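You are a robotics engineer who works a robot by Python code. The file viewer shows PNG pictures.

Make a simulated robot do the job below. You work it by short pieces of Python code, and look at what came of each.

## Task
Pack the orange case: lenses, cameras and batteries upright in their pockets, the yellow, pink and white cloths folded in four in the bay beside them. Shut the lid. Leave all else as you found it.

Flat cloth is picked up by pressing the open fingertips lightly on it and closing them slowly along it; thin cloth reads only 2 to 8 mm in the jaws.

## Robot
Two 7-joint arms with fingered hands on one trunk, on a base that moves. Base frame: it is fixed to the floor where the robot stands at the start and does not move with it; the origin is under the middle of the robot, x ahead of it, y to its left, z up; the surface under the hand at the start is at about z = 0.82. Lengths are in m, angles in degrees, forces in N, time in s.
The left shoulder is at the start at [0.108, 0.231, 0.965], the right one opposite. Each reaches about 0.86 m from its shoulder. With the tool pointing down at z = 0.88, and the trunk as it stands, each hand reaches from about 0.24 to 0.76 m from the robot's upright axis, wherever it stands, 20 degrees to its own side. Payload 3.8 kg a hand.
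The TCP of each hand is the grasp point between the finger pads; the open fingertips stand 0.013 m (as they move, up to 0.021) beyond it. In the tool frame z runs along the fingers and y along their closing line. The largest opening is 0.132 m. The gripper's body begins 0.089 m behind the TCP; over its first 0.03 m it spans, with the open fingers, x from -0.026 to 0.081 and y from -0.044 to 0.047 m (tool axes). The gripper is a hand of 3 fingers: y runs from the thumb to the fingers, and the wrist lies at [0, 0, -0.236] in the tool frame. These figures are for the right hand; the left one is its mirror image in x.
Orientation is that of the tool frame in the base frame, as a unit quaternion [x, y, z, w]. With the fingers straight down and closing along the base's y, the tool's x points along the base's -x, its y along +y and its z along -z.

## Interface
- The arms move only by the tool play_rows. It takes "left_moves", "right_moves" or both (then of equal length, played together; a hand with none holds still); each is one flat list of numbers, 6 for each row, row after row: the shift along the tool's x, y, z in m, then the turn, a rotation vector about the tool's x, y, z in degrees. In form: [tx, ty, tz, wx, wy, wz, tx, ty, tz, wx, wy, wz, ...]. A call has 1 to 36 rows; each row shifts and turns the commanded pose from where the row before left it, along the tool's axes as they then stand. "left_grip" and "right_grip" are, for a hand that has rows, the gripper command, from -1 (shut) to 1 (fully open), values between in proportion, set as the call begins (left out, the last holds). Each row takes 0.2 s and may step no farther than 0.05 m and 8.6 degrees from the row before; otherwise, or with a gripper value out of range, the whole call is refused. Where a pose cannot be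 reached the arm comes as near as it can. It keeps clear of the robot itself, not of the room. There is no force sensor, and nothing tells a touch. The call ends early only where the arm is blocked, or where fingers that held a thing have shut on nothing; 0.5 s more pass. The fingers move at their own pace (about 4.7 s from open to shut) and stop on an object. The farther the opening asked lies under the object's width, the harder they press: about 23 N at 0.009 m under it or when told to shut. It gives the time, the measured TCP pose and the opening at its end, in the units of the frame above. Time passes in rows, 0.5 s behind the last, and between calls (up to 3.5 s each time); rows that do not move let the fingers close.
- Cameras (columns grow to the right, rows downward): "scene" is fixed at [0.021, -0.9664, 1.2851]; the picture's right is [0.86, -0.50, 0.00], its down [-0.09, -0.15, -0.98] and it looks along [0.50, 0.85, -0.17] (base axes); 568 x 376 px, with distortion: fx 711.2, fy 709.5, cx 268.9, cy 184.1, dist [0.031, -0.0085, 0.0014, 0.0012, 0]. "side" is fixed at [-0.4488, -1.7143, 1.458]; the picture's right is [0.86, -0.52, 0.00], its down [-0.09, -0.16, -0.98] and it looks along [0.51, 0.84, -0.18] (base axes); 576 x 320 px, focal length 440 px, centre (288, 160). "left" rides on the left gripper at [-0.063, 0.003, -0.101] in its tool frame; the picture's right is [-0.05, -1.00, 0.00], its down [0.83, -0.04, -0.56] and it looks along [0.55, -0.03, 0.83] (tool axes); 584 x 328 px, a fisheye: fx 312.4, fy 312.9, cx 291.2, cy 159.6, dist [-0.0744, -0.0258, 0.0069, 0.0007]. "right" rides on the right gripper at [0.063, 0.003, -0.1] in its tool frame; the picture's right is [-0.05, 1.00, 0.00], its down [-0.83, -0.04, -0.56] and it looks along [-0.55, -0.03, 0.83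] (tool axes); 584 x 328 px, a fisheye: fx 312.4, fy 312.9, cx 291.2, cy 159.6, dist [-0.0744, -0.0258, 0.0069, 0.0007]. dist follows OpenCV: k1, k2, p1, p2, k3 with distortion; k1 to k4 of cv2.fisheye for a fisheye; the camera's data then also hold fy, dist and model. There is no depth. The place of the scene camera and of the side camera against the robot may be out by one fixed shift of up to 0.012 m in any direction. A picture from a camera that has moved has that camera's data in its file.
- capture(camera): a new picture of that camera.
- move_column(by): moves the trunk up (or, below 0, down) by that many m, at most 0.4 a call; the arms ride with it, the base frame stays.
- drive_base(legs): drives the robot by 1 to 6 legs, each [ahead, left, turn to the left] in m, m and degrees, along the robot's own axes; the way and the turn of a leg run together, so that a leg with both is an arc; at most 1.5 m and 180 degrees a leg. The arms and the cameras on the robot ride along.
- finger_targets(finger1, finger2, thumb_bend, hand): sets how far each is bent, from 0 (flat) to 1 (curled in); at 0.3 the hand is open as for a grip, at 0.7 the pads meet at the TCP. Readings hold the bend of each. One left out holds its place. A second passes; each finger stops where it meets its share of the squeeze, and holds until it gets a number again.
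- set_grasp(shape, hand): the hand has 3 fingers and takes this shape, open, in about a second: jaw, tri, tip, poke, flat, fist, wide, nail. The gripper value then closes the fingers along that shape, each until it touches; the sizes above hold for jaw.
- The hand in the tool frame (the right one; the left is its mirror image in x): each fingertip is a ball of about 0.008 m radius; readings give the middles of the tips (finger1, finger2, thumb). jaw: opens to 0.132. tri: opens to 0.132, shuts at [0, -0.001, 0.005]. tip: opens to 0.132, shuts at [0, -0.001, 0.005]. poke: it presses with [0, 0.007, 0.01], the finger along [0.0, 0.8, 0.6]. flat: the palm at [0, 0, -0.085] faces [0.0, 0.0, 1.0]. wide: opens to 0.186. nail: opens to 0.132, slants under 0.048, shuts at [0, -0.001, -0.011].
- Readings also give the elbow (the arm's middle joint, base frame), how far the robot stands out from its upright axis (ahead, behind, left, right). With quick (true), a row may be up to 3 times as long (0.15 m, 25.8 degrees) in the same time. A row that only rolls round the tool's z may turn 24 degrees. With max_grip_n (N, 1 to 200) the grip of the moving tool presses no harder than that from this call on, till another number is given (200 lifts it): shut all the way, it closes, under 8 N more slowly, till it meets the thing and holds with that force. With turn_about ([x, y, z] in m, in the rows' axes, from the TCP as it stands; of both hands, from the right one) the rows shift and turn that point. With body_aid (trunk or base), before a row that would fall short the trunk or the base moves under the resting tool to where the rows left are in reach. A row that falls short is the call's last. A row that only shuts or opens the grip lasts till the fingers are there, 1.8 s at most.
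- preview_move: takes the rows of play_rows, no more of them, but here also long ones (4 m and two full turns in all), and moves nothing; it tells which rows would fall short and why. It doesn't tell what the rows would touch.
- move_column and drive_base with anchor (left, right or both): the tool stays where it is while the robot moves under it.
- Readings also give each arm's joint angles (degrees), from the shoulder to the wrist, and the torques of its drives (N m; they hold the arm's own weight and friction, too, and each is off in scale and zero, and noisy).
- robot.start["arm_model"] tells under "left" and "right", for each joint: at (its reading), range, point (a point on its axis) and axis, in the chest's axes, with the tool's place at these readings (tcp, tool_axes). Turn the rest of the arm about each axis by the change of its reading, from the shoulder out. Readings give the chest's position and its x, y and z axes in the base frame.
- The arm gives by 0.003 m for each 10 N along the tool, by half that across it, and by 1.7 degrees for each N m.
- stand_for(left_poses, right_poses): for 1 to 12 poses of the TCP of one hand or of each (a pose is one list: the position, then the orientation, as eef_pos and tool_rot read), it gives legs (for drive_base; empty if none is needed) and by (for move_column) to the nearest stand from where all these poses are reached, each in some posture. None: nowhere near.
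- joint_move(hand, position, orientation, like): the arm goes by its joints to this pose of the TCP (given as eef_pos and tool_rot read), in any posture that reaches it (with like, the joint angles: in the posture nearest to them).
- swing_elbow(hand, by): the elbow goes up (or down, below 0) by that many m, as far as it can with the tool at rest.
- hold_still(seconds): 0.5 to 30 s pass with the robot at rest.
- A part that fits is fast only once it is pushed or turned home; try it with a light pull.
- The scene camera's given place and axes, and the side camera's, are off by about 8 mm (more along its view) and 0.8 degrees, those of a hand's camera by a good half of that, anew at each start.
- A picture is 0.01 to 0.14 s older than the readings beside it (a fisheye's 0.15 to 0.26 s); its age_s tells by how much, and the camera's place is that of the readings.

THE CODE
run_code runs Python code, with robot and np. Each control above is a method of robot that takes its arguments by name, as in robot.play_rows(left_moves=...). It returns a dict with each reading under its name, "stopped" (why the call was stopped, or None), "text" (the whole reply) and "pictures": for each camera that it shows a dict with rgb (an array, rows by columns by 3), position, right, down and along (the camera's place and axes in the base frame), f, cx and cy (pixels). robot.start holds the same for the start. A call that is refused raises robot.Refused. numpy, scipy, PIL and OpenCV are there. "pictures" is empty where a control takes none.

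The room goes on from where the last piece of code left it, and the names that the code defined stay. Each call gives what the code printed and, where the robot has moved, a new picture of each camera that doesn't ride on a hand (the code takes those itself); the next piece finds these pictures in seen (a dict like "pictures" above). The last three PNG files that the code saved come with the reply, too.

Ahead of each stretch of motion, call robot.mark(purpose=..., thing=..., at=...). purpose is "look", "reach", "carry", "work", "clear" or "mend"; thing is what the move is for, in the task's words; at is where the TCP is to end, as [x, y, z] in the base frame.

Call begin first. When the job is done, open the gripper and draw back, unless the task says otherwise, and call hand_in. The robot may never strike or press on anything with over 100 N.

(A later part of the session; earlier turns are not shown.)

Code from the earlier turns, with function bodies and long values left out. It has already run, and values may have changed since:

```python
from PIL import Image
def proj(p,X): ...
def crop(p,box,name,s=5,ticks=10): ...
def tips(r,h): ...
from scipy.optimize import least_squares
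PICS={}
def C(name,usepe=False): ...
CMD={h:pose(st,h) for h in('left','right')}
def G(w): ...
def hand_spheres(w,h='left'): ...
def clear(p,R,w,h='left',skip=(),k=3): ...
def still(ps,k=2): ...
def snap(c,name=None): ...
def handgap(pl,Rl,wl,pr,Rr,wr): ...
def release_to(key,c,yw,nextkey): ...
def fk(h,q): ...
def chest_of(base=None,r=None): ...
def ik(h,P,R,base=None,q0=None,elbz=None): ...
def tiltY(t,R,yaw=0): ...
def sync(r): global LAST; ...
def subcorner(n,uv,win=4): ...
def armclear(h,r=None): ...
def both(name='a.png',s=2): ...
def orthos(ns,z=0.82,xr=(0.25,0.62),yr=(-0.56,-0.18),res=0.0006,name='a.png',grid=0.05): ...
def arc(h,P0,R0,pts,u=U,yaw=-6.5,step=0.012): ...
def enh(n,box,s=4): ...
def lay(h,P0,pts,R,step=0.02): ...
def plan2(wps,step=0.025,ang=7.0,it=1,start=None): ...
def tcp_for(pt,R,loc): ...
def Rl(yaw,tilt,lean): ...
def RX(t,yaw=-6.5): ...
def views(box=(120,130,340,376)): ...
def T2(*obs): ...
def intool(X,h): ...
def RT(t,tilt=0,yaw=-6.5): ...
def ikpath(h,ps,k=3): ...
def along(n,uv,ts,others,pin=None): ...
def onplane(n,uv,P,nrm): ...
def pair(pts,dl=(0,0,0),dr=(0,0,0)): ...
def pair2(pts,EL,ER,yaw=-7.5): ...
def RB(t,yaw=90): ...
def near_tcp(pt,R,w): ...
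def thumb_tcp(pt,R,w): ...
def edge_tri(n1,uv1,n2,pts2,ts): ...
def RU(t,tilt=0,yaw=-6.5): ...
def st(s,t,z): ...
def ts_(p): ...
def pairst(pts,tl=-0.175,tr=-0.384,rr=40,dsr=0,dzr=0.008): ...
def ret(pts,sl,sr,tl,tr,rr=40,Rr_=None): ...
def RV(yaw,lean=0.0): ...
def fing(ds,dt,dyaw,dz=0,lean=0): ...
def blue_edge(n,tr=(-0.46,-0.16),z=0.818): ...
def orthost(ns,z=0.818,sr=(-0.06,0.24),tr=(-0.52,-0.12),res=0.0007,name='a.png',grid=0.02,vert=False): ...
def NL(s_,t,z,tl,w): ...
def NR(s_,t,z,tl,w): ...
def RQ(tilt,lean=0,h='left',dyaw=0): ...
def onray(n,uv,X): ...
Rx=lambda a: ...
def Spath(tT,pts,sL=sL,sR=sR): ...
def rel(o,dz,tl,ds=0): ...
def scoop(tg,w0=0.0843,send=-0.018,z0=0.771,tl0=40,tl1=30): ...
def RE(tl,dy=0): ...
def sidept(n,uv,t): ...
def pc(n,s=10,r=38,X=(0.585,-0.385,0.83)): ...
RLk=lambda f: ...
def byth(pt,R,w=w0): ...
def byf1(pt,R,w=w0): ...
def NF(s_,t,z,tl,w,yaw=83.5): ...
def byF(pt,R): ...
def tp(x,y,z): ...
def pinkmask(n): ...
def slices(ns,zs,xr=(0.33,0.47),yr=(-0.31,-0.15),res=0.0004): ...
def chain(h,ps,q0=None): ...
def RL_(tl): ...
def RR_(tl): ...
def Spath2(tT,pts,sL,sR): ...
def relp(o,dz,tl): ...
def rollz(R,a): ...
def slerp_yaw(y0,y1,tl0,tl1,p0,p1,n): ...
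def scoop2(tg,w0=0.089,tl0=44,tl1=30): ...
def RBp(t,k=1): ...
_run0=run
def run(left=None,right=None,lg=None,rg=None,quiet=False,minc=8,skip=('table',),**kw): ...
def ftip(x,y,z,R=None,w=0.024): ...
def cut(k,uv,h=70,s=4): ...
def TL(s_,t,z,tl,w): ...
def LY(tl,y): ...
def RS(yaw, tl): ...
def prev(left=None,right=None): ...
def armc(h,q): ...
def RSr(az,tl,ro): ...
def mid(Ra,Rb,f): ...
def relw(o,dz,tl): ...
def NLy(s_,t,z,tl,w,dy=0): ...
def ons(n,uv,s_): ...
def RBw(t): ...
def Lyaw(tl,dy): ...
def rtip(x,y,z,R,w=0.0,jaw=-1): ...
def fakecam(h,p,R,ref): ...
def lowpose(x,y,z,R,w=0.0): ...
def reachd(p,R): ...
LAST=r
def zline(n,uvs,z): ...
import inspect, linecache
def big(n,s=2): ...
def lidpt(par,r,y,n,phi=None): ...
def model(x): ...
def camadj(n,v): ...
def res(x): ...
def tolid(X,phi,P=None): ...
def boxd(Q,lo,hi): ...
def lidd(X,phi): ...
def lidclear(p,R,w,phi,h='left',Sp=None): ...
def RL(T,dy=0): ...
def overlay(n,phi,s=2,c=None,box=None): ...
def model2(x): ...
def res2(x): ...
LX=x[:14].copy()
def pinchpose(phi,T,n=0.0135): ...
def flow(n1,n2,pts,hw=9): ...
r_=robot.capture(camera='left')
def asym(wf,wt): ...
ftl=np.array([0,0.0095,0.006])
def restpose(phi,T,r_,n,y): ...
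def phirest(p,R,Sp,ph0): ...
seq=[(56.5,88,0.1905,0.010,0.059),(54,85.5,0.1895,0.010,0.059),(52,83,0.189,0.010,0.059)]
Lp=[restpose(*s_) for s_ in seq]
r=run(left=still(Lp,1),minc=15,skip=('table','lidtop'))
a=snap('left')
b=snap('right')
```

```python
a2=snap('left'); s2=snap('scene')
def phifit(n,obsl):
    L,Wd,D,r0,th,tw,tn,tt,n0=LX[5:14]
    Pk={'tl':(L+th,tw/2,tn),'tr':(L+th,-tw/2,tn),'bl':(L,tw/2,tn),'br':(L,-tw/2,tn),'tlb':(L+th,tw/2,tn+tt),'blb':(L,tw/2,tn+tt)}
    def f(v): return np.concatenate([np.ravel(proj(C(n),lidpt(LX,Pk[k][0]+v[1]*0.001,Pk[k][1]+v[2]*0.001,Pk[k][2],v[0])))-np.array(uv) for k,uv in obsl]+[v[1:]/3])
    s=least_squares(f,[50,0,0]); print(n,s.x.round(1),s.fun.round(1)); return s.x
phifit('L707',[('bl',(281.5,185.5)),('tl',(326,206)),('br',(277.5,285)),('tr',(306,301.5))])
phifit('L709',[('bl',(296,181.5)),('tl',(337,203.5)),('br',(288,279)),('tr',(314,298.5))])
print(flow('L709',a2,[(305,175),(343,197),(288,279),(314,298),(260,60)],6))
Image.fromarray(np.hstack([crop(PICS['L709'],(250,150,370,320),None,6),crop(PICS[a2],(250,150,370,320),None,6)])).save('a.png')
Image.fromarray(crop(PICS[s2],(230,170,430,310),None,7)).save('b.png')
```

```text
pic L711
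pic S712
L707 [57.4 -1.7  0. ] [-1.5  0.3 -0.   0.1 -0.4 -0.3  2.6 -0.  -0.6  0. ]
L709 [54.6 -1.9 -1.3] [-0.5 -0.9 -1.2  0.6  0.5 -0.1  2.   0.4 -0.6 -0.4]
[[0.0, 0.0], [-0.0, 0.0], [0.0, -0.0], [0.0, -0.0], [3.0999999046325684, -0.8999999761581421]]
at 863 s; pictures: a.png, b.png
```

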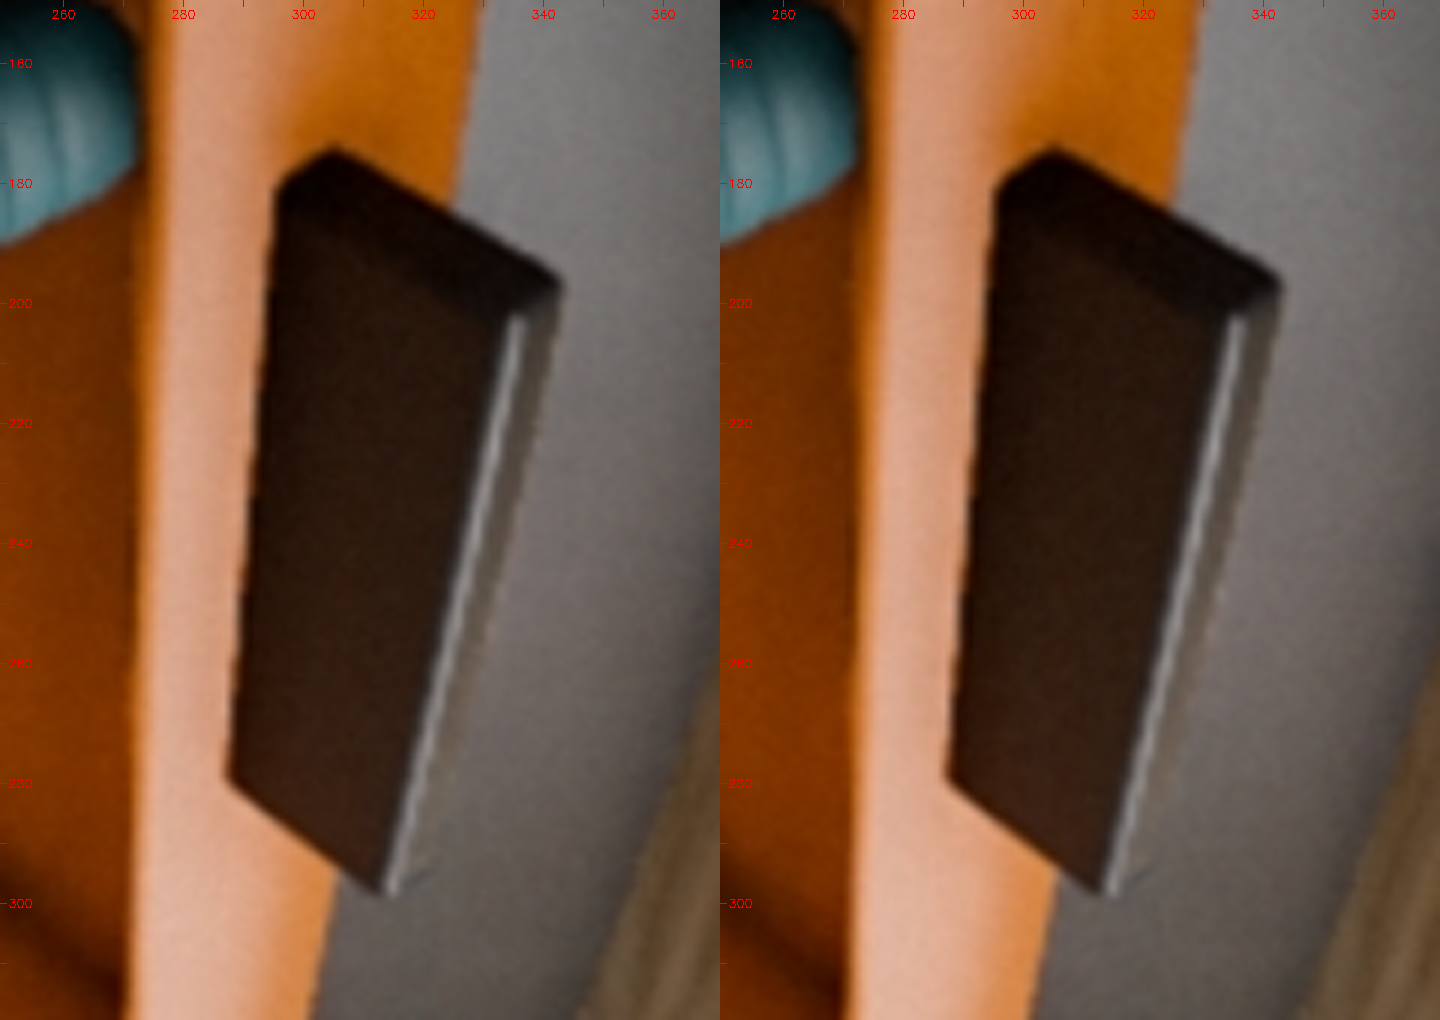

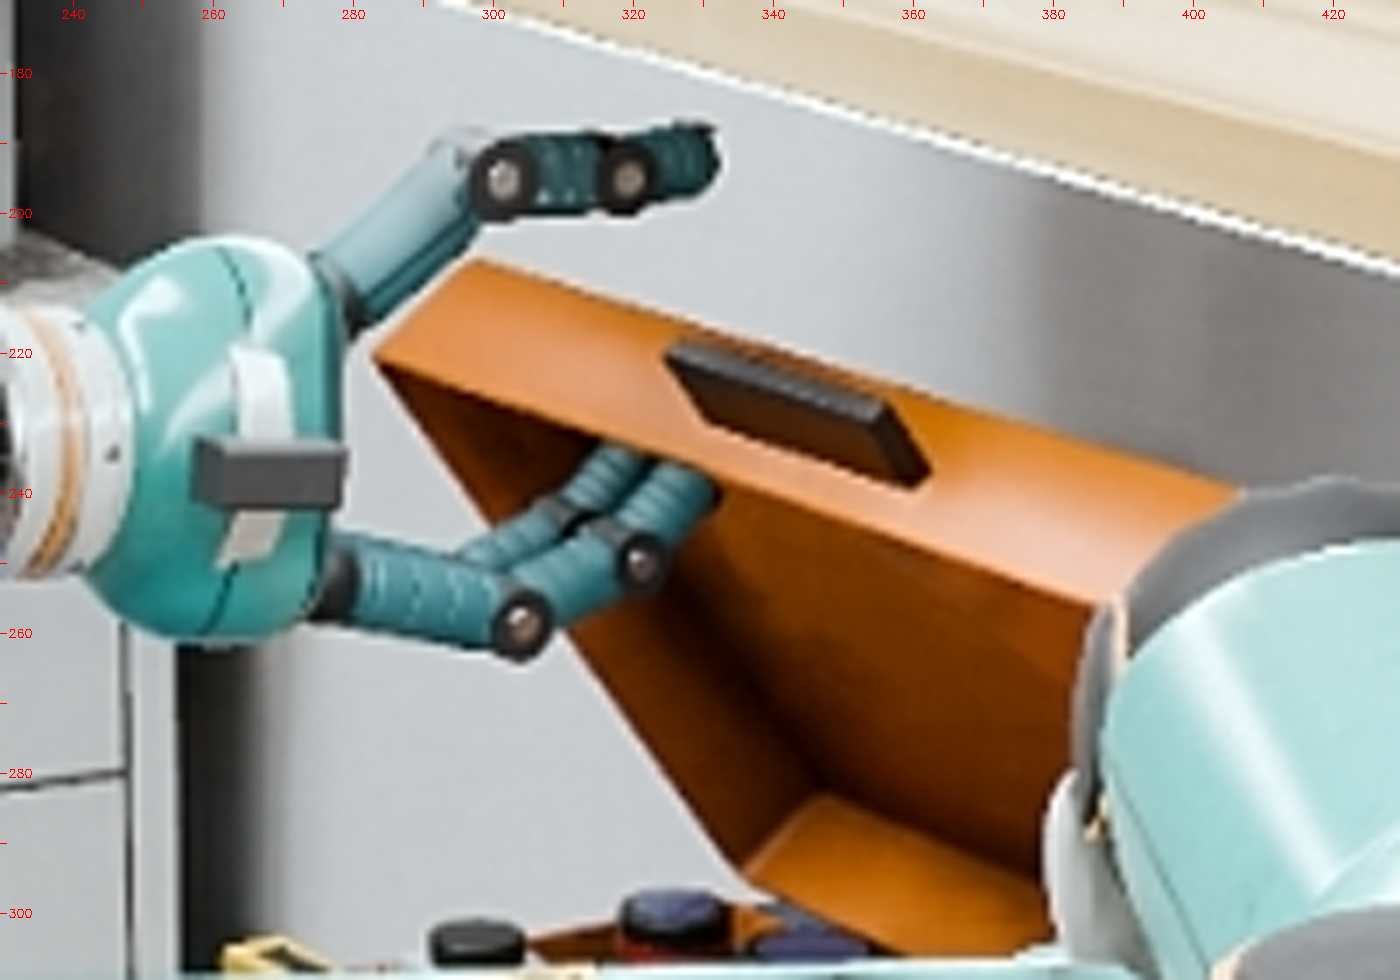

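```python
cm=dict(CMD)
r=robot.finger_targets(thumb_bend=0.57,hand='left'); sync(r); CMD.update(cm)
print(LAST['t'],LAST['left_bend'],tolid(tips(LAST,'left'),54.6).round(4), intool(tips(LAST,'left'),'left'))
a=snap('left'); s2=snap('scene')
Image.fromarray(overlay(a,54.6,3)).save('a.png'); Image.fromarray(crop(PICS[s2],(230,170,430,310),None,7)).save('b.png')
print(flow('L711',a,[(305,175),(343,197),(288,279),(314,298)],6))
```

```text
864.0 [0.69, 0.68, 0.56] [[0.1905 0.0709 0.0013]
 [0.1892 0.0471 0.0013]
 [0.2245 0.0584 0.0317]] [[-0.0122  0.0086  0.006 ]
 [ 0.0116  0.0095  0.0069]
 [ 0.0002 -0.037   0.0056]]
pic L713
pic S714
[[0.20000000298023224, -0.30000001192092896], [0.6000000238418579, 0.20000000298023224], [0.20000000298023224, 0.10000000149011612], [0.4000000059604645, 0.10000000149011612]]
at 864 s; pictures: scene, side, a.png, b.png
```

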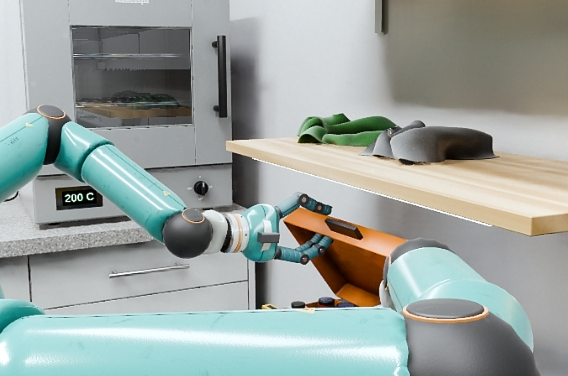

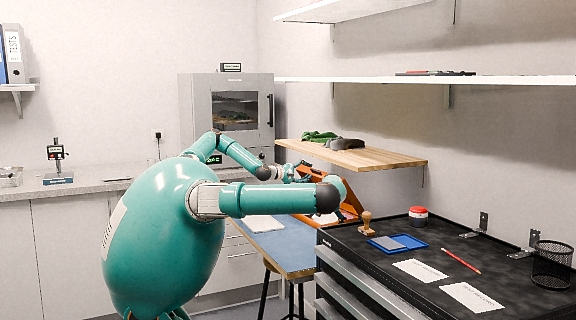

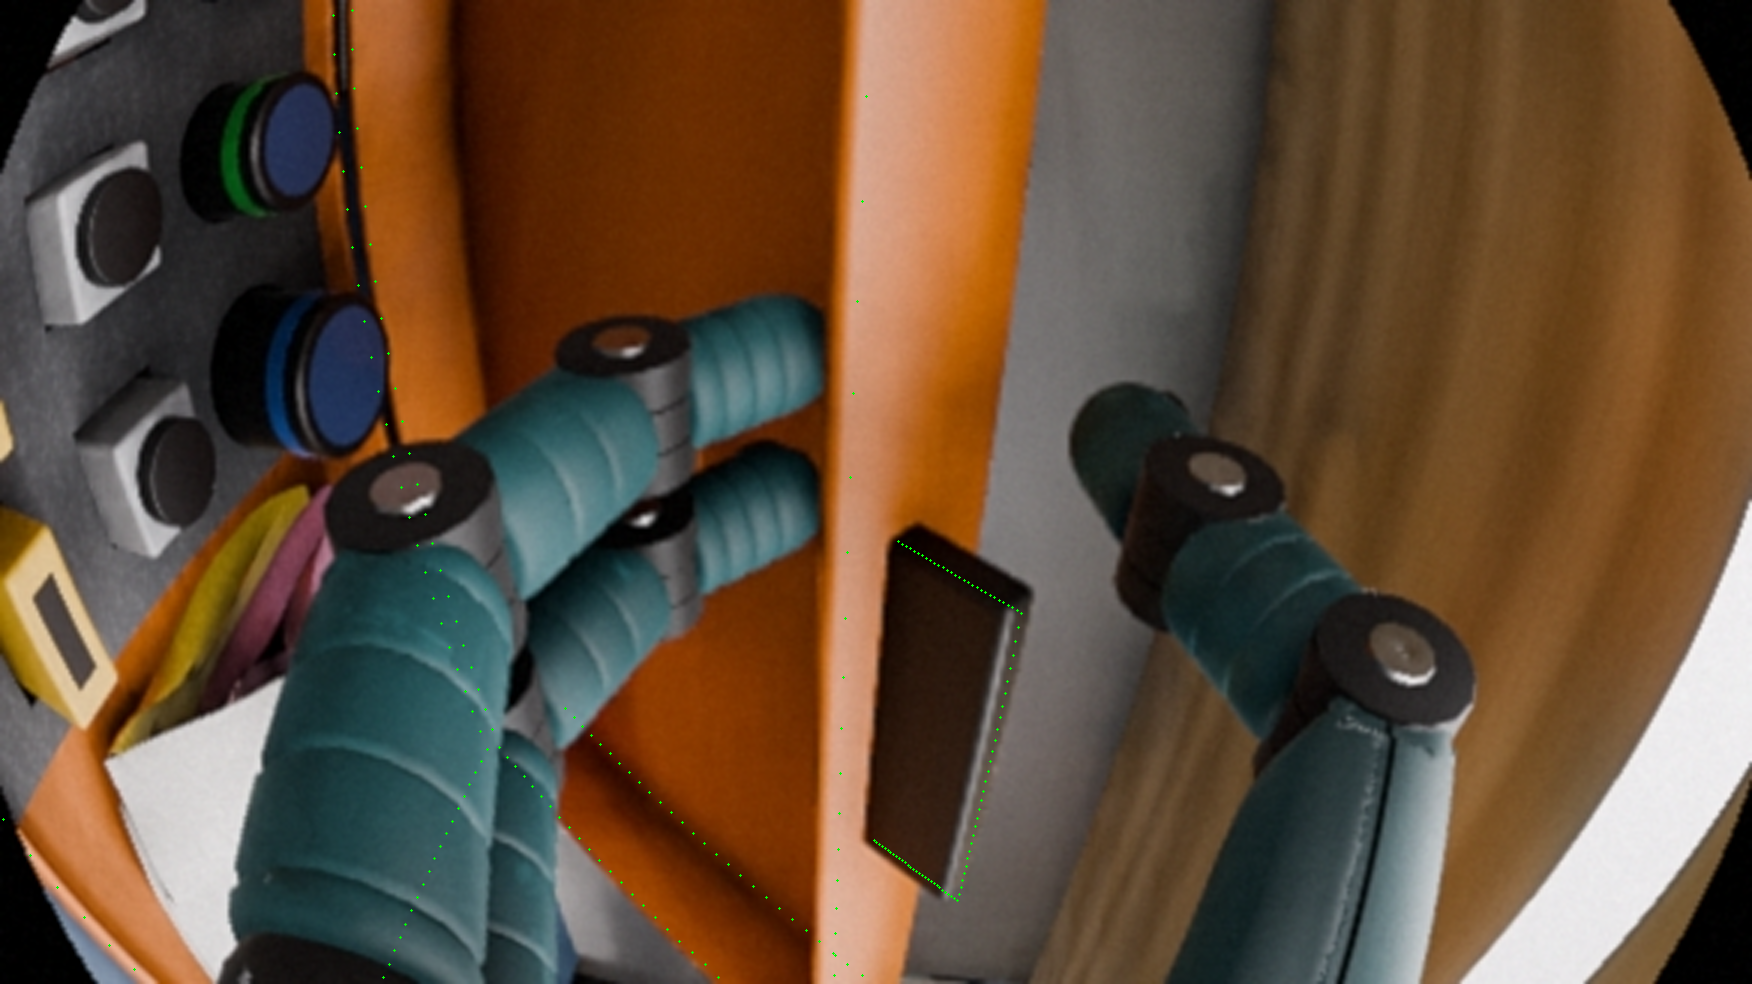

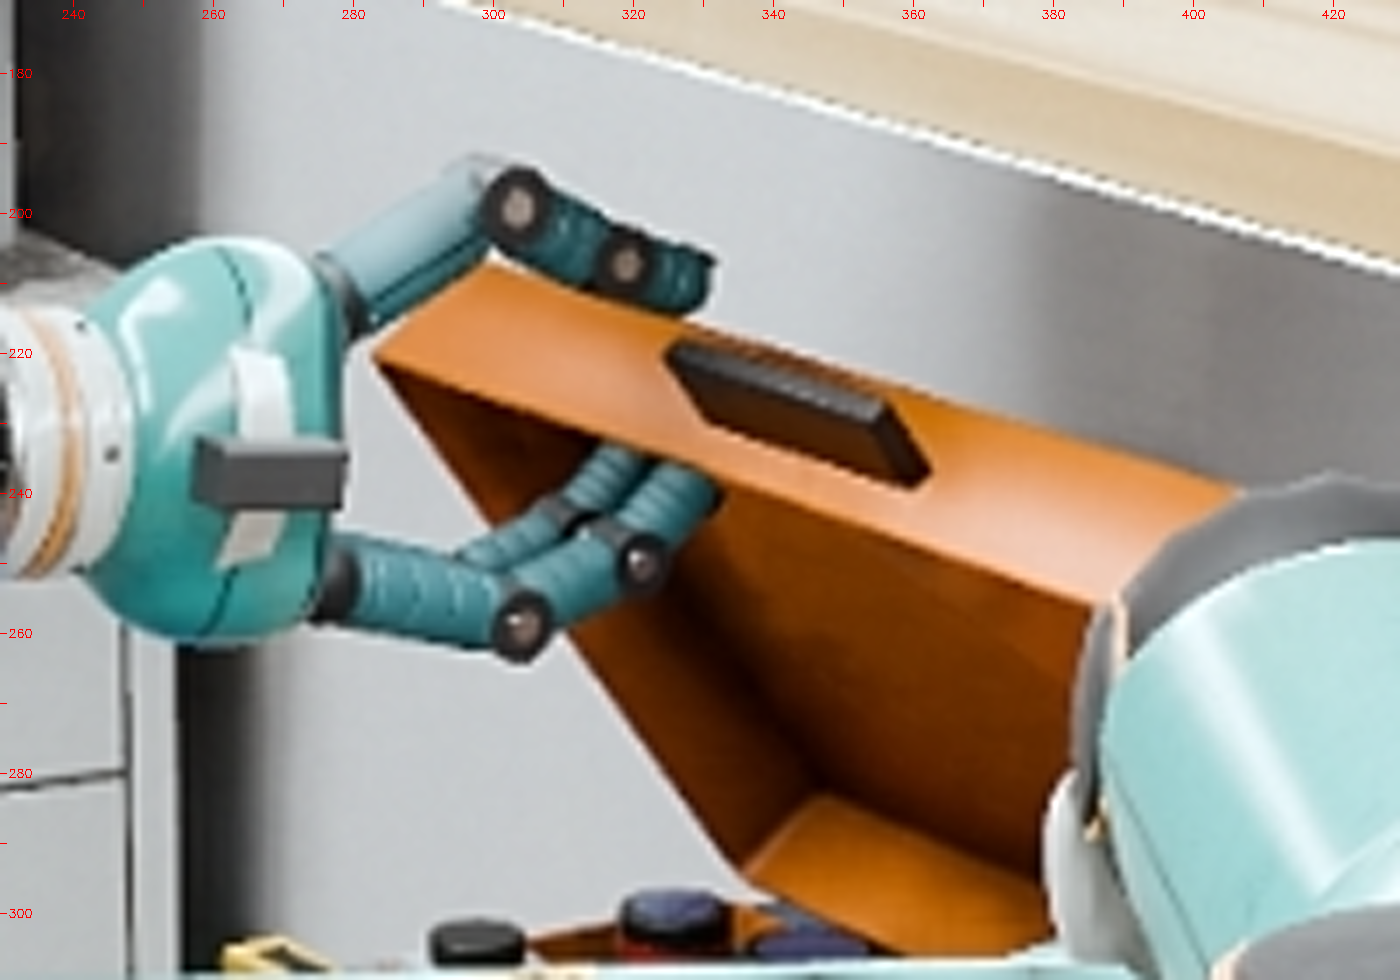

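```python
LX[5]=0.2010
ttl=np.array([0,-0.036,0.0056])
def hookpose(phi,T,r_,n,y,tt_=None):
    R=RL(T); return lidpt(LX,r_,y,n,phi)-R.apply(ttl if tt_ is None else tt_),R
seq=[(54.6,79.5,0.2205,0.0345,0.056),(54.6,76.5,0.217,0.0365,0.046),(54.6,75,0.216,0.0365,0.032),(54,74.5,0.2155,0.033,0.020),(51.5,73,0.215,0.0285,0.014),(47,71,0.214,0.027,0.012),(42,69,0.2135,0.027,0.012),(37,67,0.2135,0.027,0.012),(33,65.5,0.2135,0.027,0.012)]
Lp=[hookpose(*s_) for s_ in seq]; Sp=asym(0.003,0.056); Sp[:,2]+=0.001
q=None
for (p,R),s_ in zip(Lp,seq):
    q,e,el=ik('left',p,R,q0=q)
    print(p.round(3),'F',lidclear(p,R,0,s_[0],Sp=Sp[:36]),'T',lidclear(p,R,0,s_[0],Sp=Sp[36:]),tolid(p+R.apply(ftl),s_[0]).round(3),clear(p,R,0.056,'left',('table','lidtop'),2),armc('left',q),q[3])
t_=prev(Lp); print(t_[:40])
```

```text
[ 0.678 -0.038  1.016] F {'wall': 0.5, 'plate': 23.4, 'tab': 8.5} T {'wall': 11.9, 'plate': 11.9, 'tab': 12.0} [[0.189 0.056 0.002]] [('strip', 36.6), ('shelf', 46.6)] {} 121.0
[ 0.68  -0.048  1.015] F {'wall': 2.2, 'plate': 23.1, 'tab': 9.0} T {'wall': 8.5, 'plate': 8.5, 'tab': 5.4} [[0.187 0.046 0.002]] [('strip', 36.0), ('shelf', 45.8)] {} 121.0
[ 0.679 -0.062  1.015] F {'wall': 2.3, 'plate': 23.9, 'tab': 9.5} T {'wall': 7.5, 'plate': 7.5, 'tab': 3.5} [[0.187 0.032 0.002]] [('strip', 36.0), ('shelf', 45.0)] {} 121.0
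[ 0.674 -0.074  1.012] F {'wall': 2.7, 'plate': 27.9, 'tab': 12.0} T {'wall': 7.0, 'plate': 7.0, 'tab': 0.6} [[ 0.187  0.02  -0.002]] [('strip', 38.6), ('shelf', 48.4)] {} 121.0
[ 0.661 -0.08   1.004] F {'wall': 4.6, 'plate': 34.3, 'tab': 15.9} T {'wall': 6.5, 'plate': 7.5, 'tab': -2.7} [[ 0.189  0.014 -0.009]] [('strip', 45.0), ('shelf', 55.0)] {} 124.0
[ 0.645 -0.081  0.994] F {'wall': 6.7, 'plate': 38.5, 'tab': 18.3} T {'wall': 5.5, 'plate': 7.2, 'tab': -3.2} [[ 0.192  0.012 -0.013]] [('strip', 54.5), ('shelf', 64.5)] {} 126.0
[ 0.63  -0.081  0.982] F {'wall': 8.3, 'plate': 40.9, 'tab': 19.5} T {'wall': 5.1, 'plate': 6.7, 'tab': -2.0} [[ 0.197  0.012 -0.015]] [('items', 58.4), ('strip', 65.0)] {} 129.0
[ 0.615 -0.081  0.97 ] F {'wall': 10.0, 'plate': 42.6, 'tab': 20.9} T {'wall': 5.1, 'plate': 6.7, 'tab': -0.8} [[ 0.202  0.012 -0.017]] [('items', 49.5), ('wallF', 67.8)] {} 131.0
[ 0.604 -0.08   0.96 ] F {'wall': 11.6, 'plate': 43.8, 'tab': 21.8} T {'wall': 5.1, 'plate': 6.7, 'tab': -0.1} [[ 0.206  0.012 -0.018]] [('items', 43.9), ('wallF', 59.5)] {} 133.0
every row is in reach
left fingertips at
at 864 s; pictures: scene, side
```

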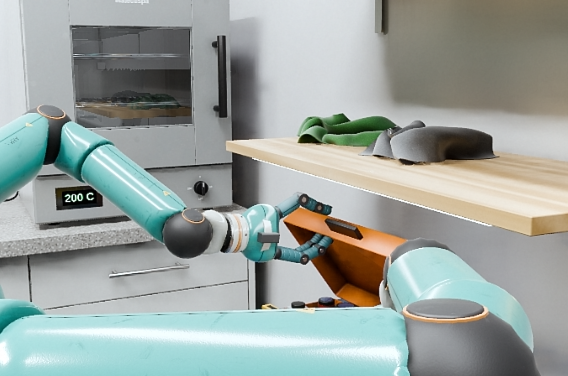

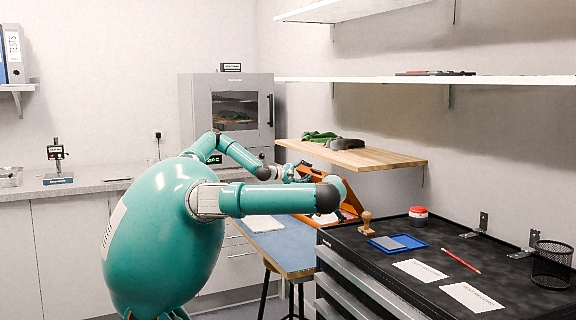

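```python
seq[0]=(54.6,79.5,0.2200,0.0355,0.057); seq[1]=(54.6,76.5,0.2165,0.0385,0.047); seq[2]=(54.6,75,0.216,0.0385,0.033); seq[3]=(54,74.5,0.2155,0.034,0.021)
Lp=[hookpose(*s_) for s_ in seq]
t_=prev(Lp); assert t_.startswith('every row')
robot.mark(purpose='work',thing='lid of the orange case: shut it',at=list(map(float,Lp[-1][0])))
r=run(left=still(Lp,1),minc=15,skip=('table','lidtop'))
print(LAST['left_bend'],tolid(tips(LAST,'left'),33).round(4), intool(tips(LAST,'left'),'left'))
a=snap('left'); b=snap('right'); s2=snap('scene')
Image.fromarray(overlay(a,33,3)).save('a.png'); Image.fromarray(crop(PICS[s2],(210,190,430,320),None,6)).save('b.png'); Image.fromarray(overlay(b,33,2)).save('c.png')
```

```text
left pos [ 0.6039 -0.0803  0.9592] err mm [-0.4 -0.  -0.4] deg 0.4 w 0.029 bend [0.68, 0.68, 0.56] elb [0.314, 0.1788, 1.197] q [126.5, 83.0, -114.8, 133.1, 16.6, -69.2, -67.5]
t 866.5 stopped None chest [0.0155, -0.2643, 1.0918] base [-0.0219, -0.2593, -7.8]
[0.68, 0.68, 0.56] [[ 0.2056  0.0236 -0.0199]
 [ 0.2067  0.0004 -0.0195]
 [ 0.2152  0.0118  0.0219]] [[-0.0116  0.0111  0.0066]
 [ 0.0116  0.0104  0.0057]
 [ 0.0001 -0.0317  0.0036]]
pic L715
pic R716
pic S717
at 866 s; pictures: scene, side, a.png, b.png, c.png
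```

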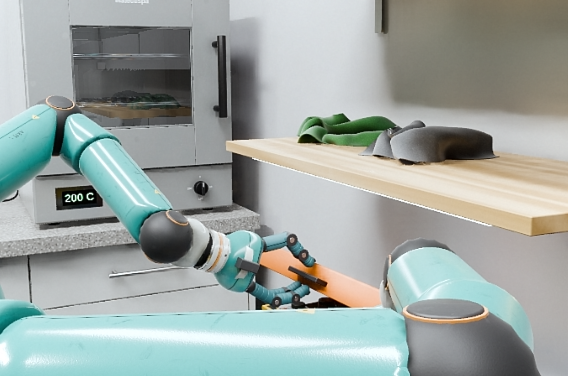

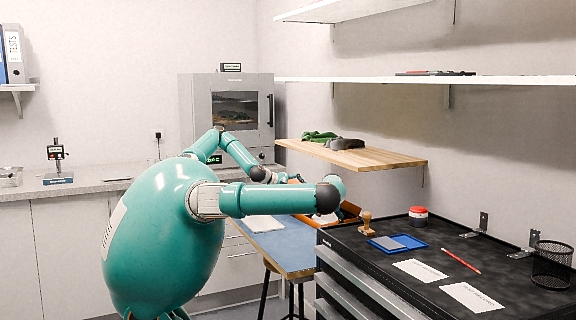

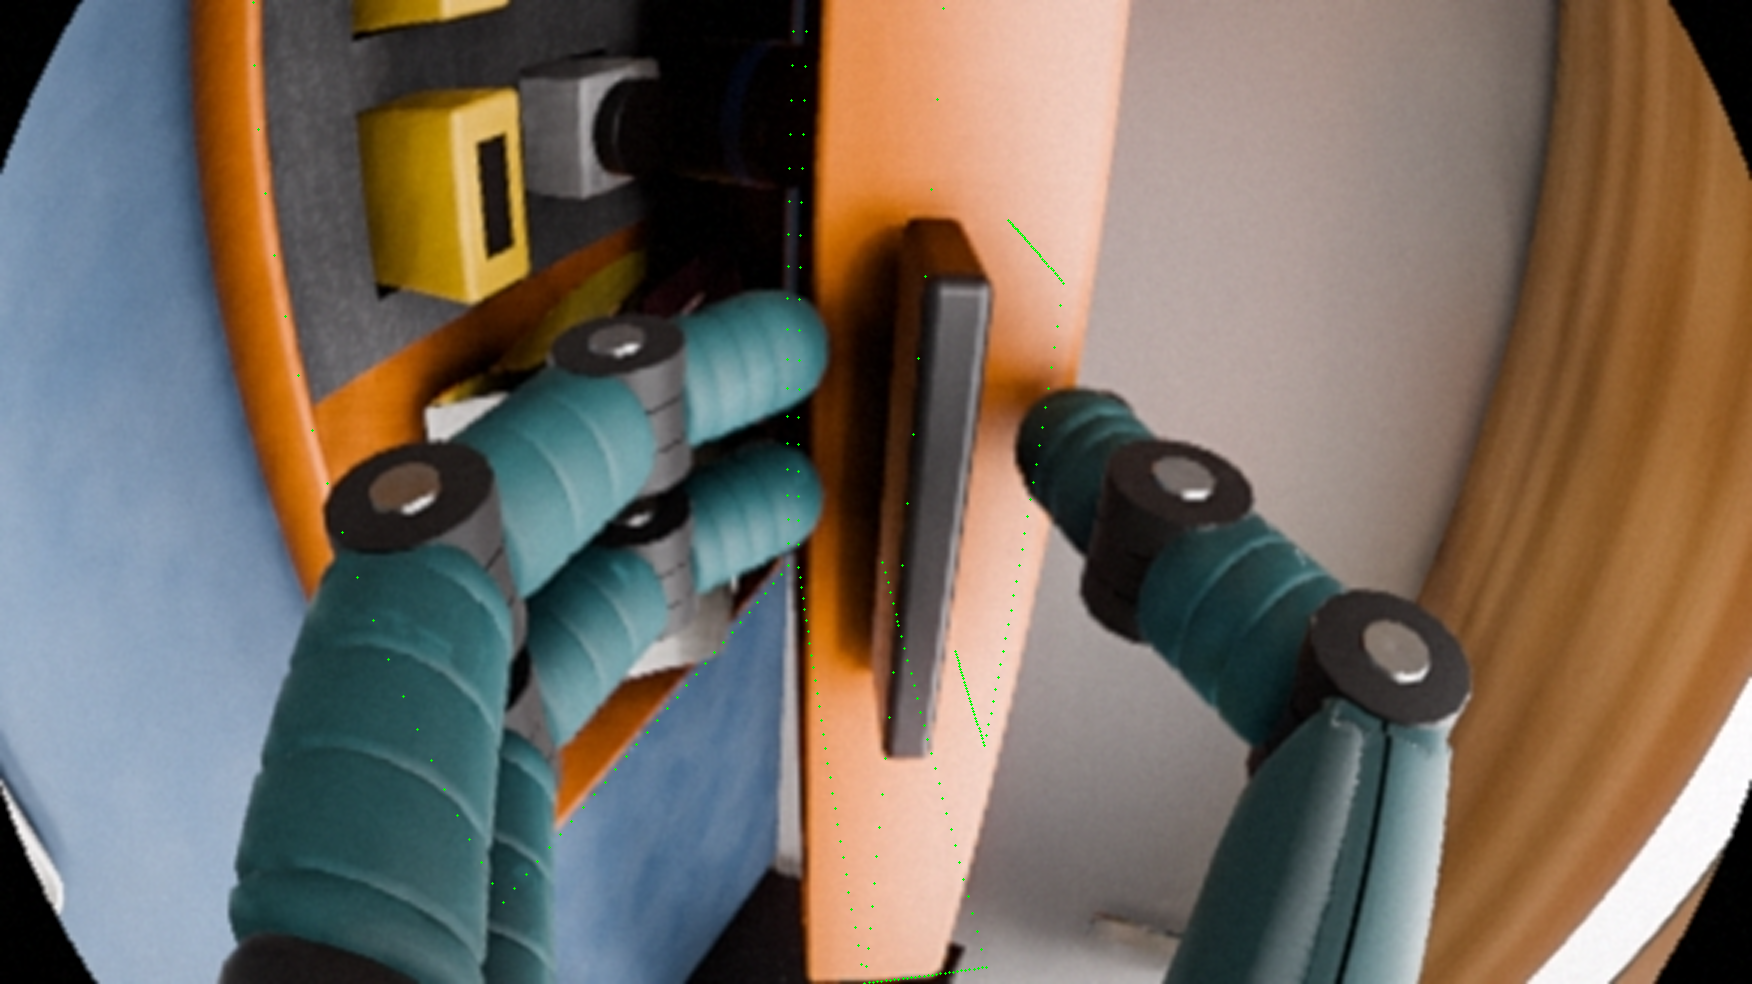

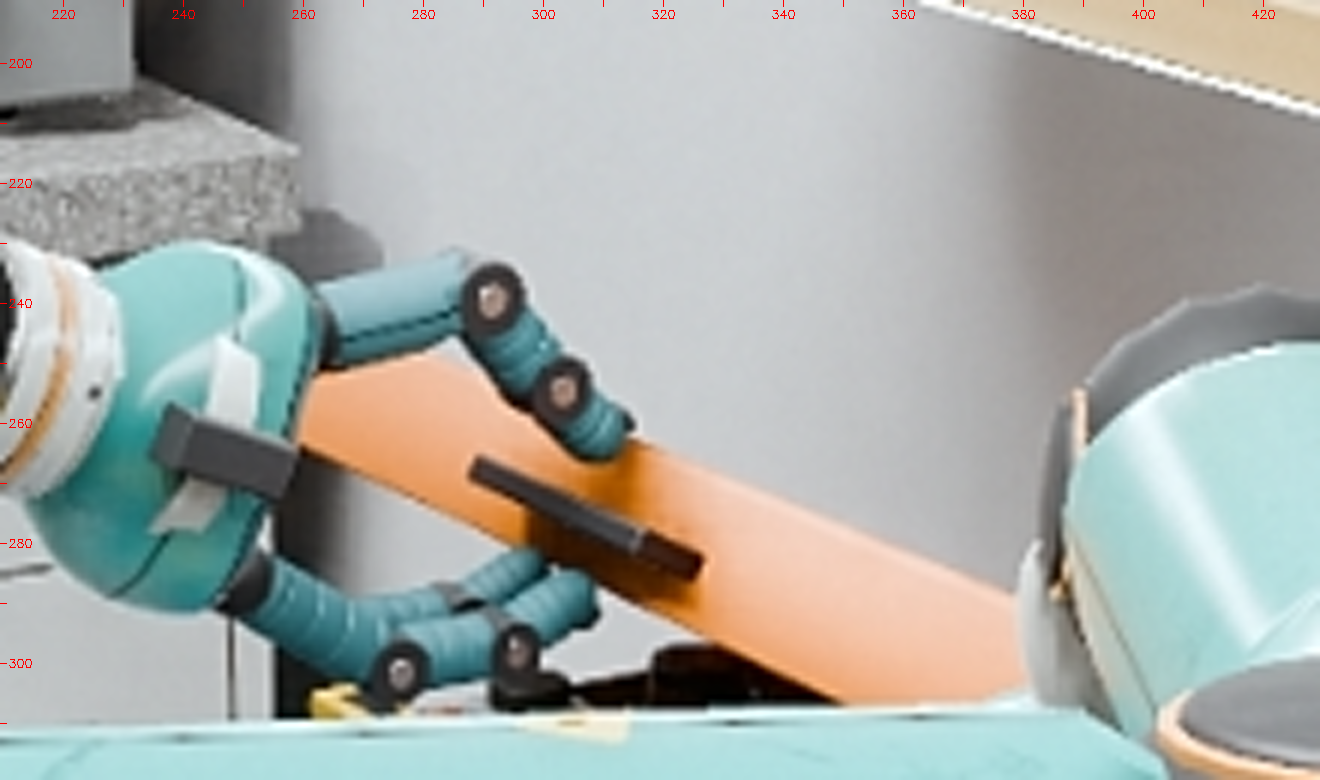

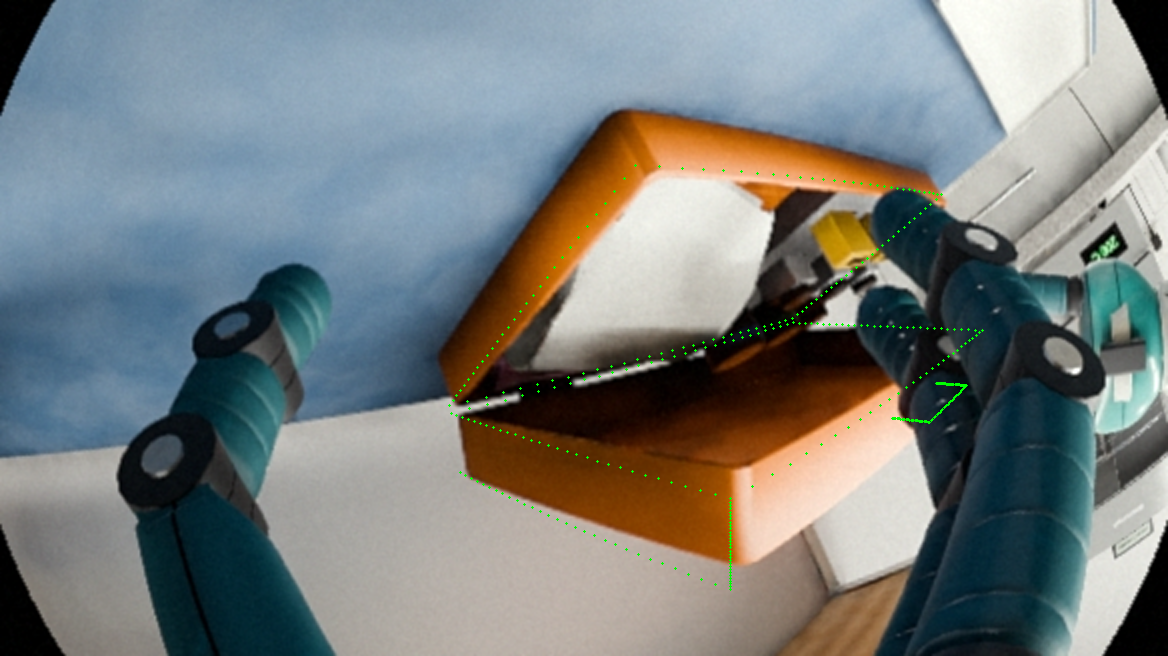

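```python
a=snap('left'); print(flow('L715',a,[(303,74),(329,95),(296,251),(309,251)],6))
Image.fromarray(np.hstack([crop(PICS[a],(250,50,370,270),None,5),crop(PICS[a],(50,0,170,220),None,5)])).save('a.png')
def phifit(n,obsl,ph0=30):
    L,Wd,D,r0,th,tw,tn,tt,n0=LX[5:14]
    Pk={'tl':(L+th,tw/2,tn),'tr':(L+th,-tw/2,tn),'bl':(L,tw/2,tn),'br':(L,-tw/2,tn),'tlb':(L+th,tw/2,tn+tt),'trb':(L+th,-tw/2,tn+tt),'blb':(L,tw/2,tn+tt),'rr':(L,-Wd/2,n0),'rb':(L,-Wd/2,D)}
    def f(v): return np.concatenate([np.ravel(proj(C(n),lidpt(LX,Pk[k][0]+v[1]*0.001,Pk[k][1]+v[2]*0.001,Pk[k][2],v[0])))-np.array(uv) for k,uv in obsl]+[v[1:]/3])
    s=least_squares(f,[ph0,0,0]); print(n,s.x.round(1),s.fun.round(1)); return s.x
v=phifit('L715',[('bl',(302,73.5)),('blb',(319,72.5)),('tl',(310,93)),('tlb',(330,93)),('tr',(295,252)),('trb',(309,251.5)),('br',(289,222))])
print(tolid(tips(LAST,'left'),v[0]).round(4))
```

```text
pic L718
[[-0.10000000149011612, 0.20000000298023224], [-0.30000001192092896, -0.10000000149011612], [0.10000000149011612, -0.30000001192092896], [-0.5, -0.30000001192092896]]
L715 [28.9  1.   0.6] [-1.2 -1.4  0.1  0.2 -1.7  0.4  0.3  1.   0.2  0.8  1.3  0.6  2.3 -2.2  0.3  0.2]
[[ 0.2065  0.0236 -0.0051]
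 [ 0.2075  0.0004 -0.0045]
 [ 0.213   0.0118  0.0373]]
at 866 s; pictures: a.png
```

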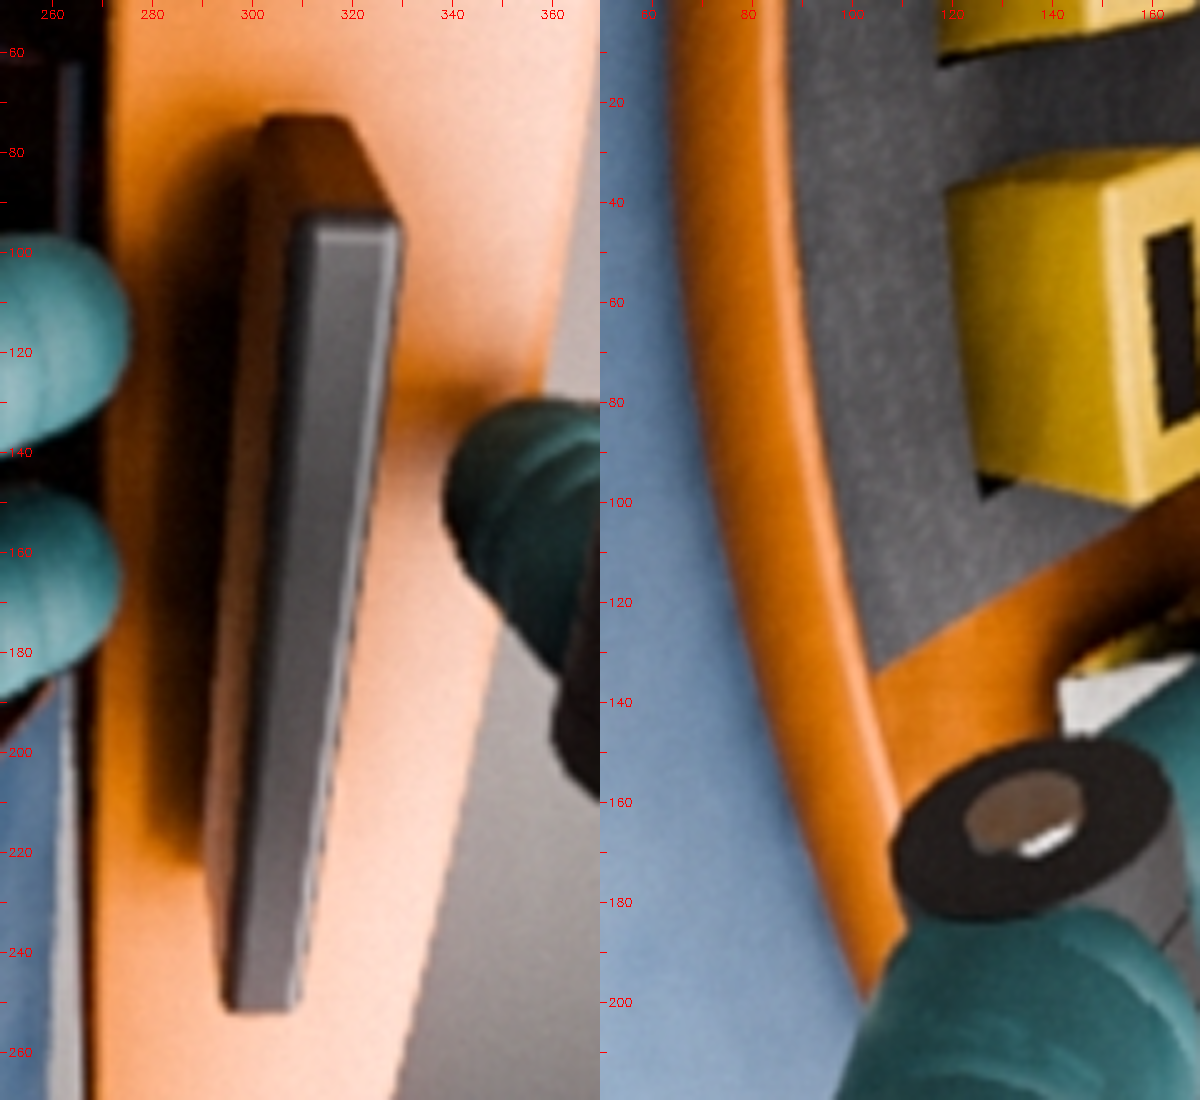

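```python
LX[5]=0.202; wq=0.042; ff=np.array([0,0.029,0.005])
p,R=CMD['left']; print(tolid(p+R.apply(ff),21.5))
seq=[(20.7,66.3,0.2105),(19.3,67,0.2135),(17.3,67,0.2145),(14.8,66.5,0.2145),(12.2,65.5,0.2145),(9.6,64,0.215),(7.1,62.5,0.215),(4.8,61,0.2155),(2.9,60,0.2155),(1.3,59,0.2155),(0,58.5,0.2155),(-1.2,58.5,0.2155)]
Lp=[hookpose(ph,T,r_,0.004,0.012,ff) for ph,T,r_ in seq]; Sp=hand_spheres(wq,'left'); q=None
for (p,R),s_ in zip(Lp,seq):
    q,e,el=ik('left',p,R,q0=q); ph=max(s_[0],0)
    print(p.round(3),'F',lidclear(p,R,0,ph,Sp=Sp[:36]),'T',lidclear(p,R,0,ph,Sp=Sp[36:]),clear(p,R,wq,'left',(),3),q[3],round(handgap(p,R,wq,*CMD['right'],0.11),3))
t_=prev(Lp); print(t_[:40])
```

```text
[[0.2078 0.012  0.0041]]
[ 0.6   -0.08   0.958] F {'wall': 0.5, 'plate': 22.7, 'tab': -0.2} T {'wall': 17.3, 'plate': 17.3, 'tab': 35.0} [('items', 48.2), ('wallF', 62.1), ('foam', 76.6)] 134.0 0.159
[ 0.595 -0.08   0.954] F {'wall': 3.5, 'plate': 23.7, 'tab': -0.2} T {'wall': 17.9, 'plate': 17.9, 'tab': 34.9} [('items', 47.2), ('wallF', 59.2), ('foam', 73.8)] 135.0 0.158
[ 0.592 -0.08   0.947] F {'wall': 4.5, 'plate': 24.1, 'tab': -0.2} T {'wall': 17.5, 'plate': 17.5, 'tab': 34.8} [('items', 43.8), ('wallF', 53.5), ('foam', 68.0)] 135.0 0.157
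[ 0.589 -0.08   0.938] F {'wall': 4.5, 'plate': 24.1, 'tab': -0.2} T {'wall': 16.4, 'plate': 16.4, 'tab': 34.5} [('items', 39.4), ('wallF', 45.5), ('foam', 60.0)] 135.0 0.155
[ 0.587 -0.08   0.929] F {'wall': 4.5, 'plate': 24.1, 'tab': -0.2} T {'wall': 15.4, 'plate': 15.4, 'tab': 33.9} [('items', 36.0), ('wallF', 37.0), ('foam', 51.4)] 135.0 0.154
[ 0.586 -0.08   0.919] F {'wall': 5.0, 'plate': 24.3, 'tab': -0.2} T {'wall': 14.4, 'plate': 14.4, 'tab': 33.0} [('wallF', 28.3), ('items', 34.7), ('foam', 43.2)] 135.0 0.153
[ 0.585 -0.08   0.91 ] F {'wall': 5.0, 'plate': 24.3, 'tab': -0.2} T {'wall': 13.3, 'plate': 13.2, 'tab': 32.2} [('wallF', 20.1), ('items', 34.6), ('foam', 35.3)] 134.0 0.152
[ 0.584 -0.08   0.901] F {'wall': 5.5, 'plate': 24.5, 'tab': -0.2} T {'wall': 12.5, 'plate': 11.8, 'tab': 31.4} [('wallF', 13.5), ('foam', 28.7), ('items', 36.1)] 134.0 0.151
[ 0.584 -0.08   0.894] F {'wall': 5.5, 'plate': 24.5, 'tab': -0.2} T {'wall': 12.2, 'plate': 10.5, 'tab': 31.0} [('wallF', 8.9), ('foam', 23.6), ('items', 33.2)] 133.0 0.151
[ 0.584 -0.08   0.887] F {'wall': 5.5, 'plate': 24.5, 'tab': -0.2} T {'wall': 12.2, 'plate': 9.3, 'tab': 30.6} [('wallF', 6.5), ('foam', 19.8), ('items', 27.1)] 132.0 0.151
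[ 0.584 -0.08   0.882] F {'wall': 5.5, 'plate': 24.5, 'tab': -0.4} T {'wall': 12.3, 'plate': 8.4, 'tab': 30.4} [('wallF', 6.1), ('foam', 17.2), ('items', 22.5)] 132.0 0.15
[ 0.584 -0.08   0.878] F {'wall': 5.6, 'plate': 28.7, 'tab': 4.1} T {'wall': 8.8, 'plate': 3.9, 'tab': 26.4} [('wallF', 6.1), ('foam', 15.4), ('items', 18.7)] 132.0 0.151
every row is in reach
left fingertips at
at 866 s; pictures: scene, side
```

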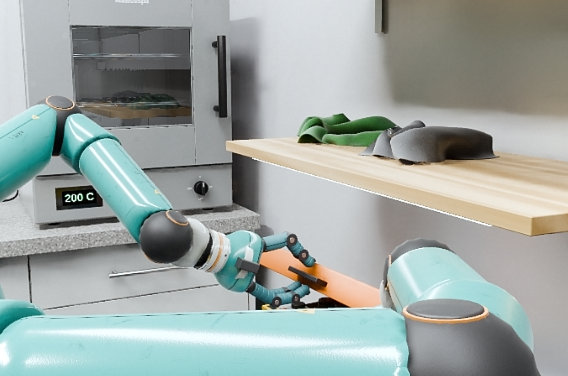

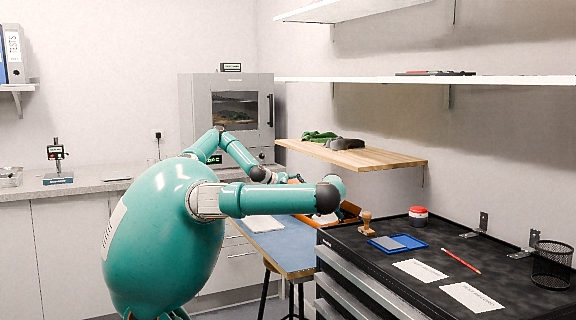

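```python
Lq=Lp[:11]
robot.mark(purpose='work',thing='lid of the orange case: shut it',at=list(map(float,Lq[-1][0])))
r=run(left=still(Lq,1),lg=G(wq),minc=5,skip=('table','lidtop'))
print(LAST['left_bend'],tolid(tips(LAST,'left'),0).round(4), intool(tips(LAST,'left'),'left'))
a=snap('left'); b=snap('right')
Image.fromarray(big(a,3)).save('a.png'); Image.fromarray(crop(PICS[b],(200,30,500,240),None,5)).save('b.png')
```

```text
left pos [ 0.5836 -0.0796  0.8824] err mm [-0.5  0.2 -0.1] deg 0.4 w 0.0423 bend [0.58, 0.57, 0.57] elb [0.332, 0.17, 1.1701] q [118.3, 79.1, -115.7, 132.1, 14.5, -69.0, -63.5]
t 869.2 stopped None chest [0.0154, -0.2642, 1.0918] base [-0.0219, -0.2593, -7.8]
[0.58, 0.57, 0.57] [[ 0.215   0.0237  0.0055]
 [ 0.2157 -0.0004  0.0037]
 [ 0.1862  0.0127  0.055 ]] [[-0.0115  0.0272  0.0049]
 [ 0.0126  0.0291  0.0052]
 [-0.0005 -0.0301  0.0039]]
pic L719
pic R720
at 869 s; pictures: scene, side, a.png, b.png
```

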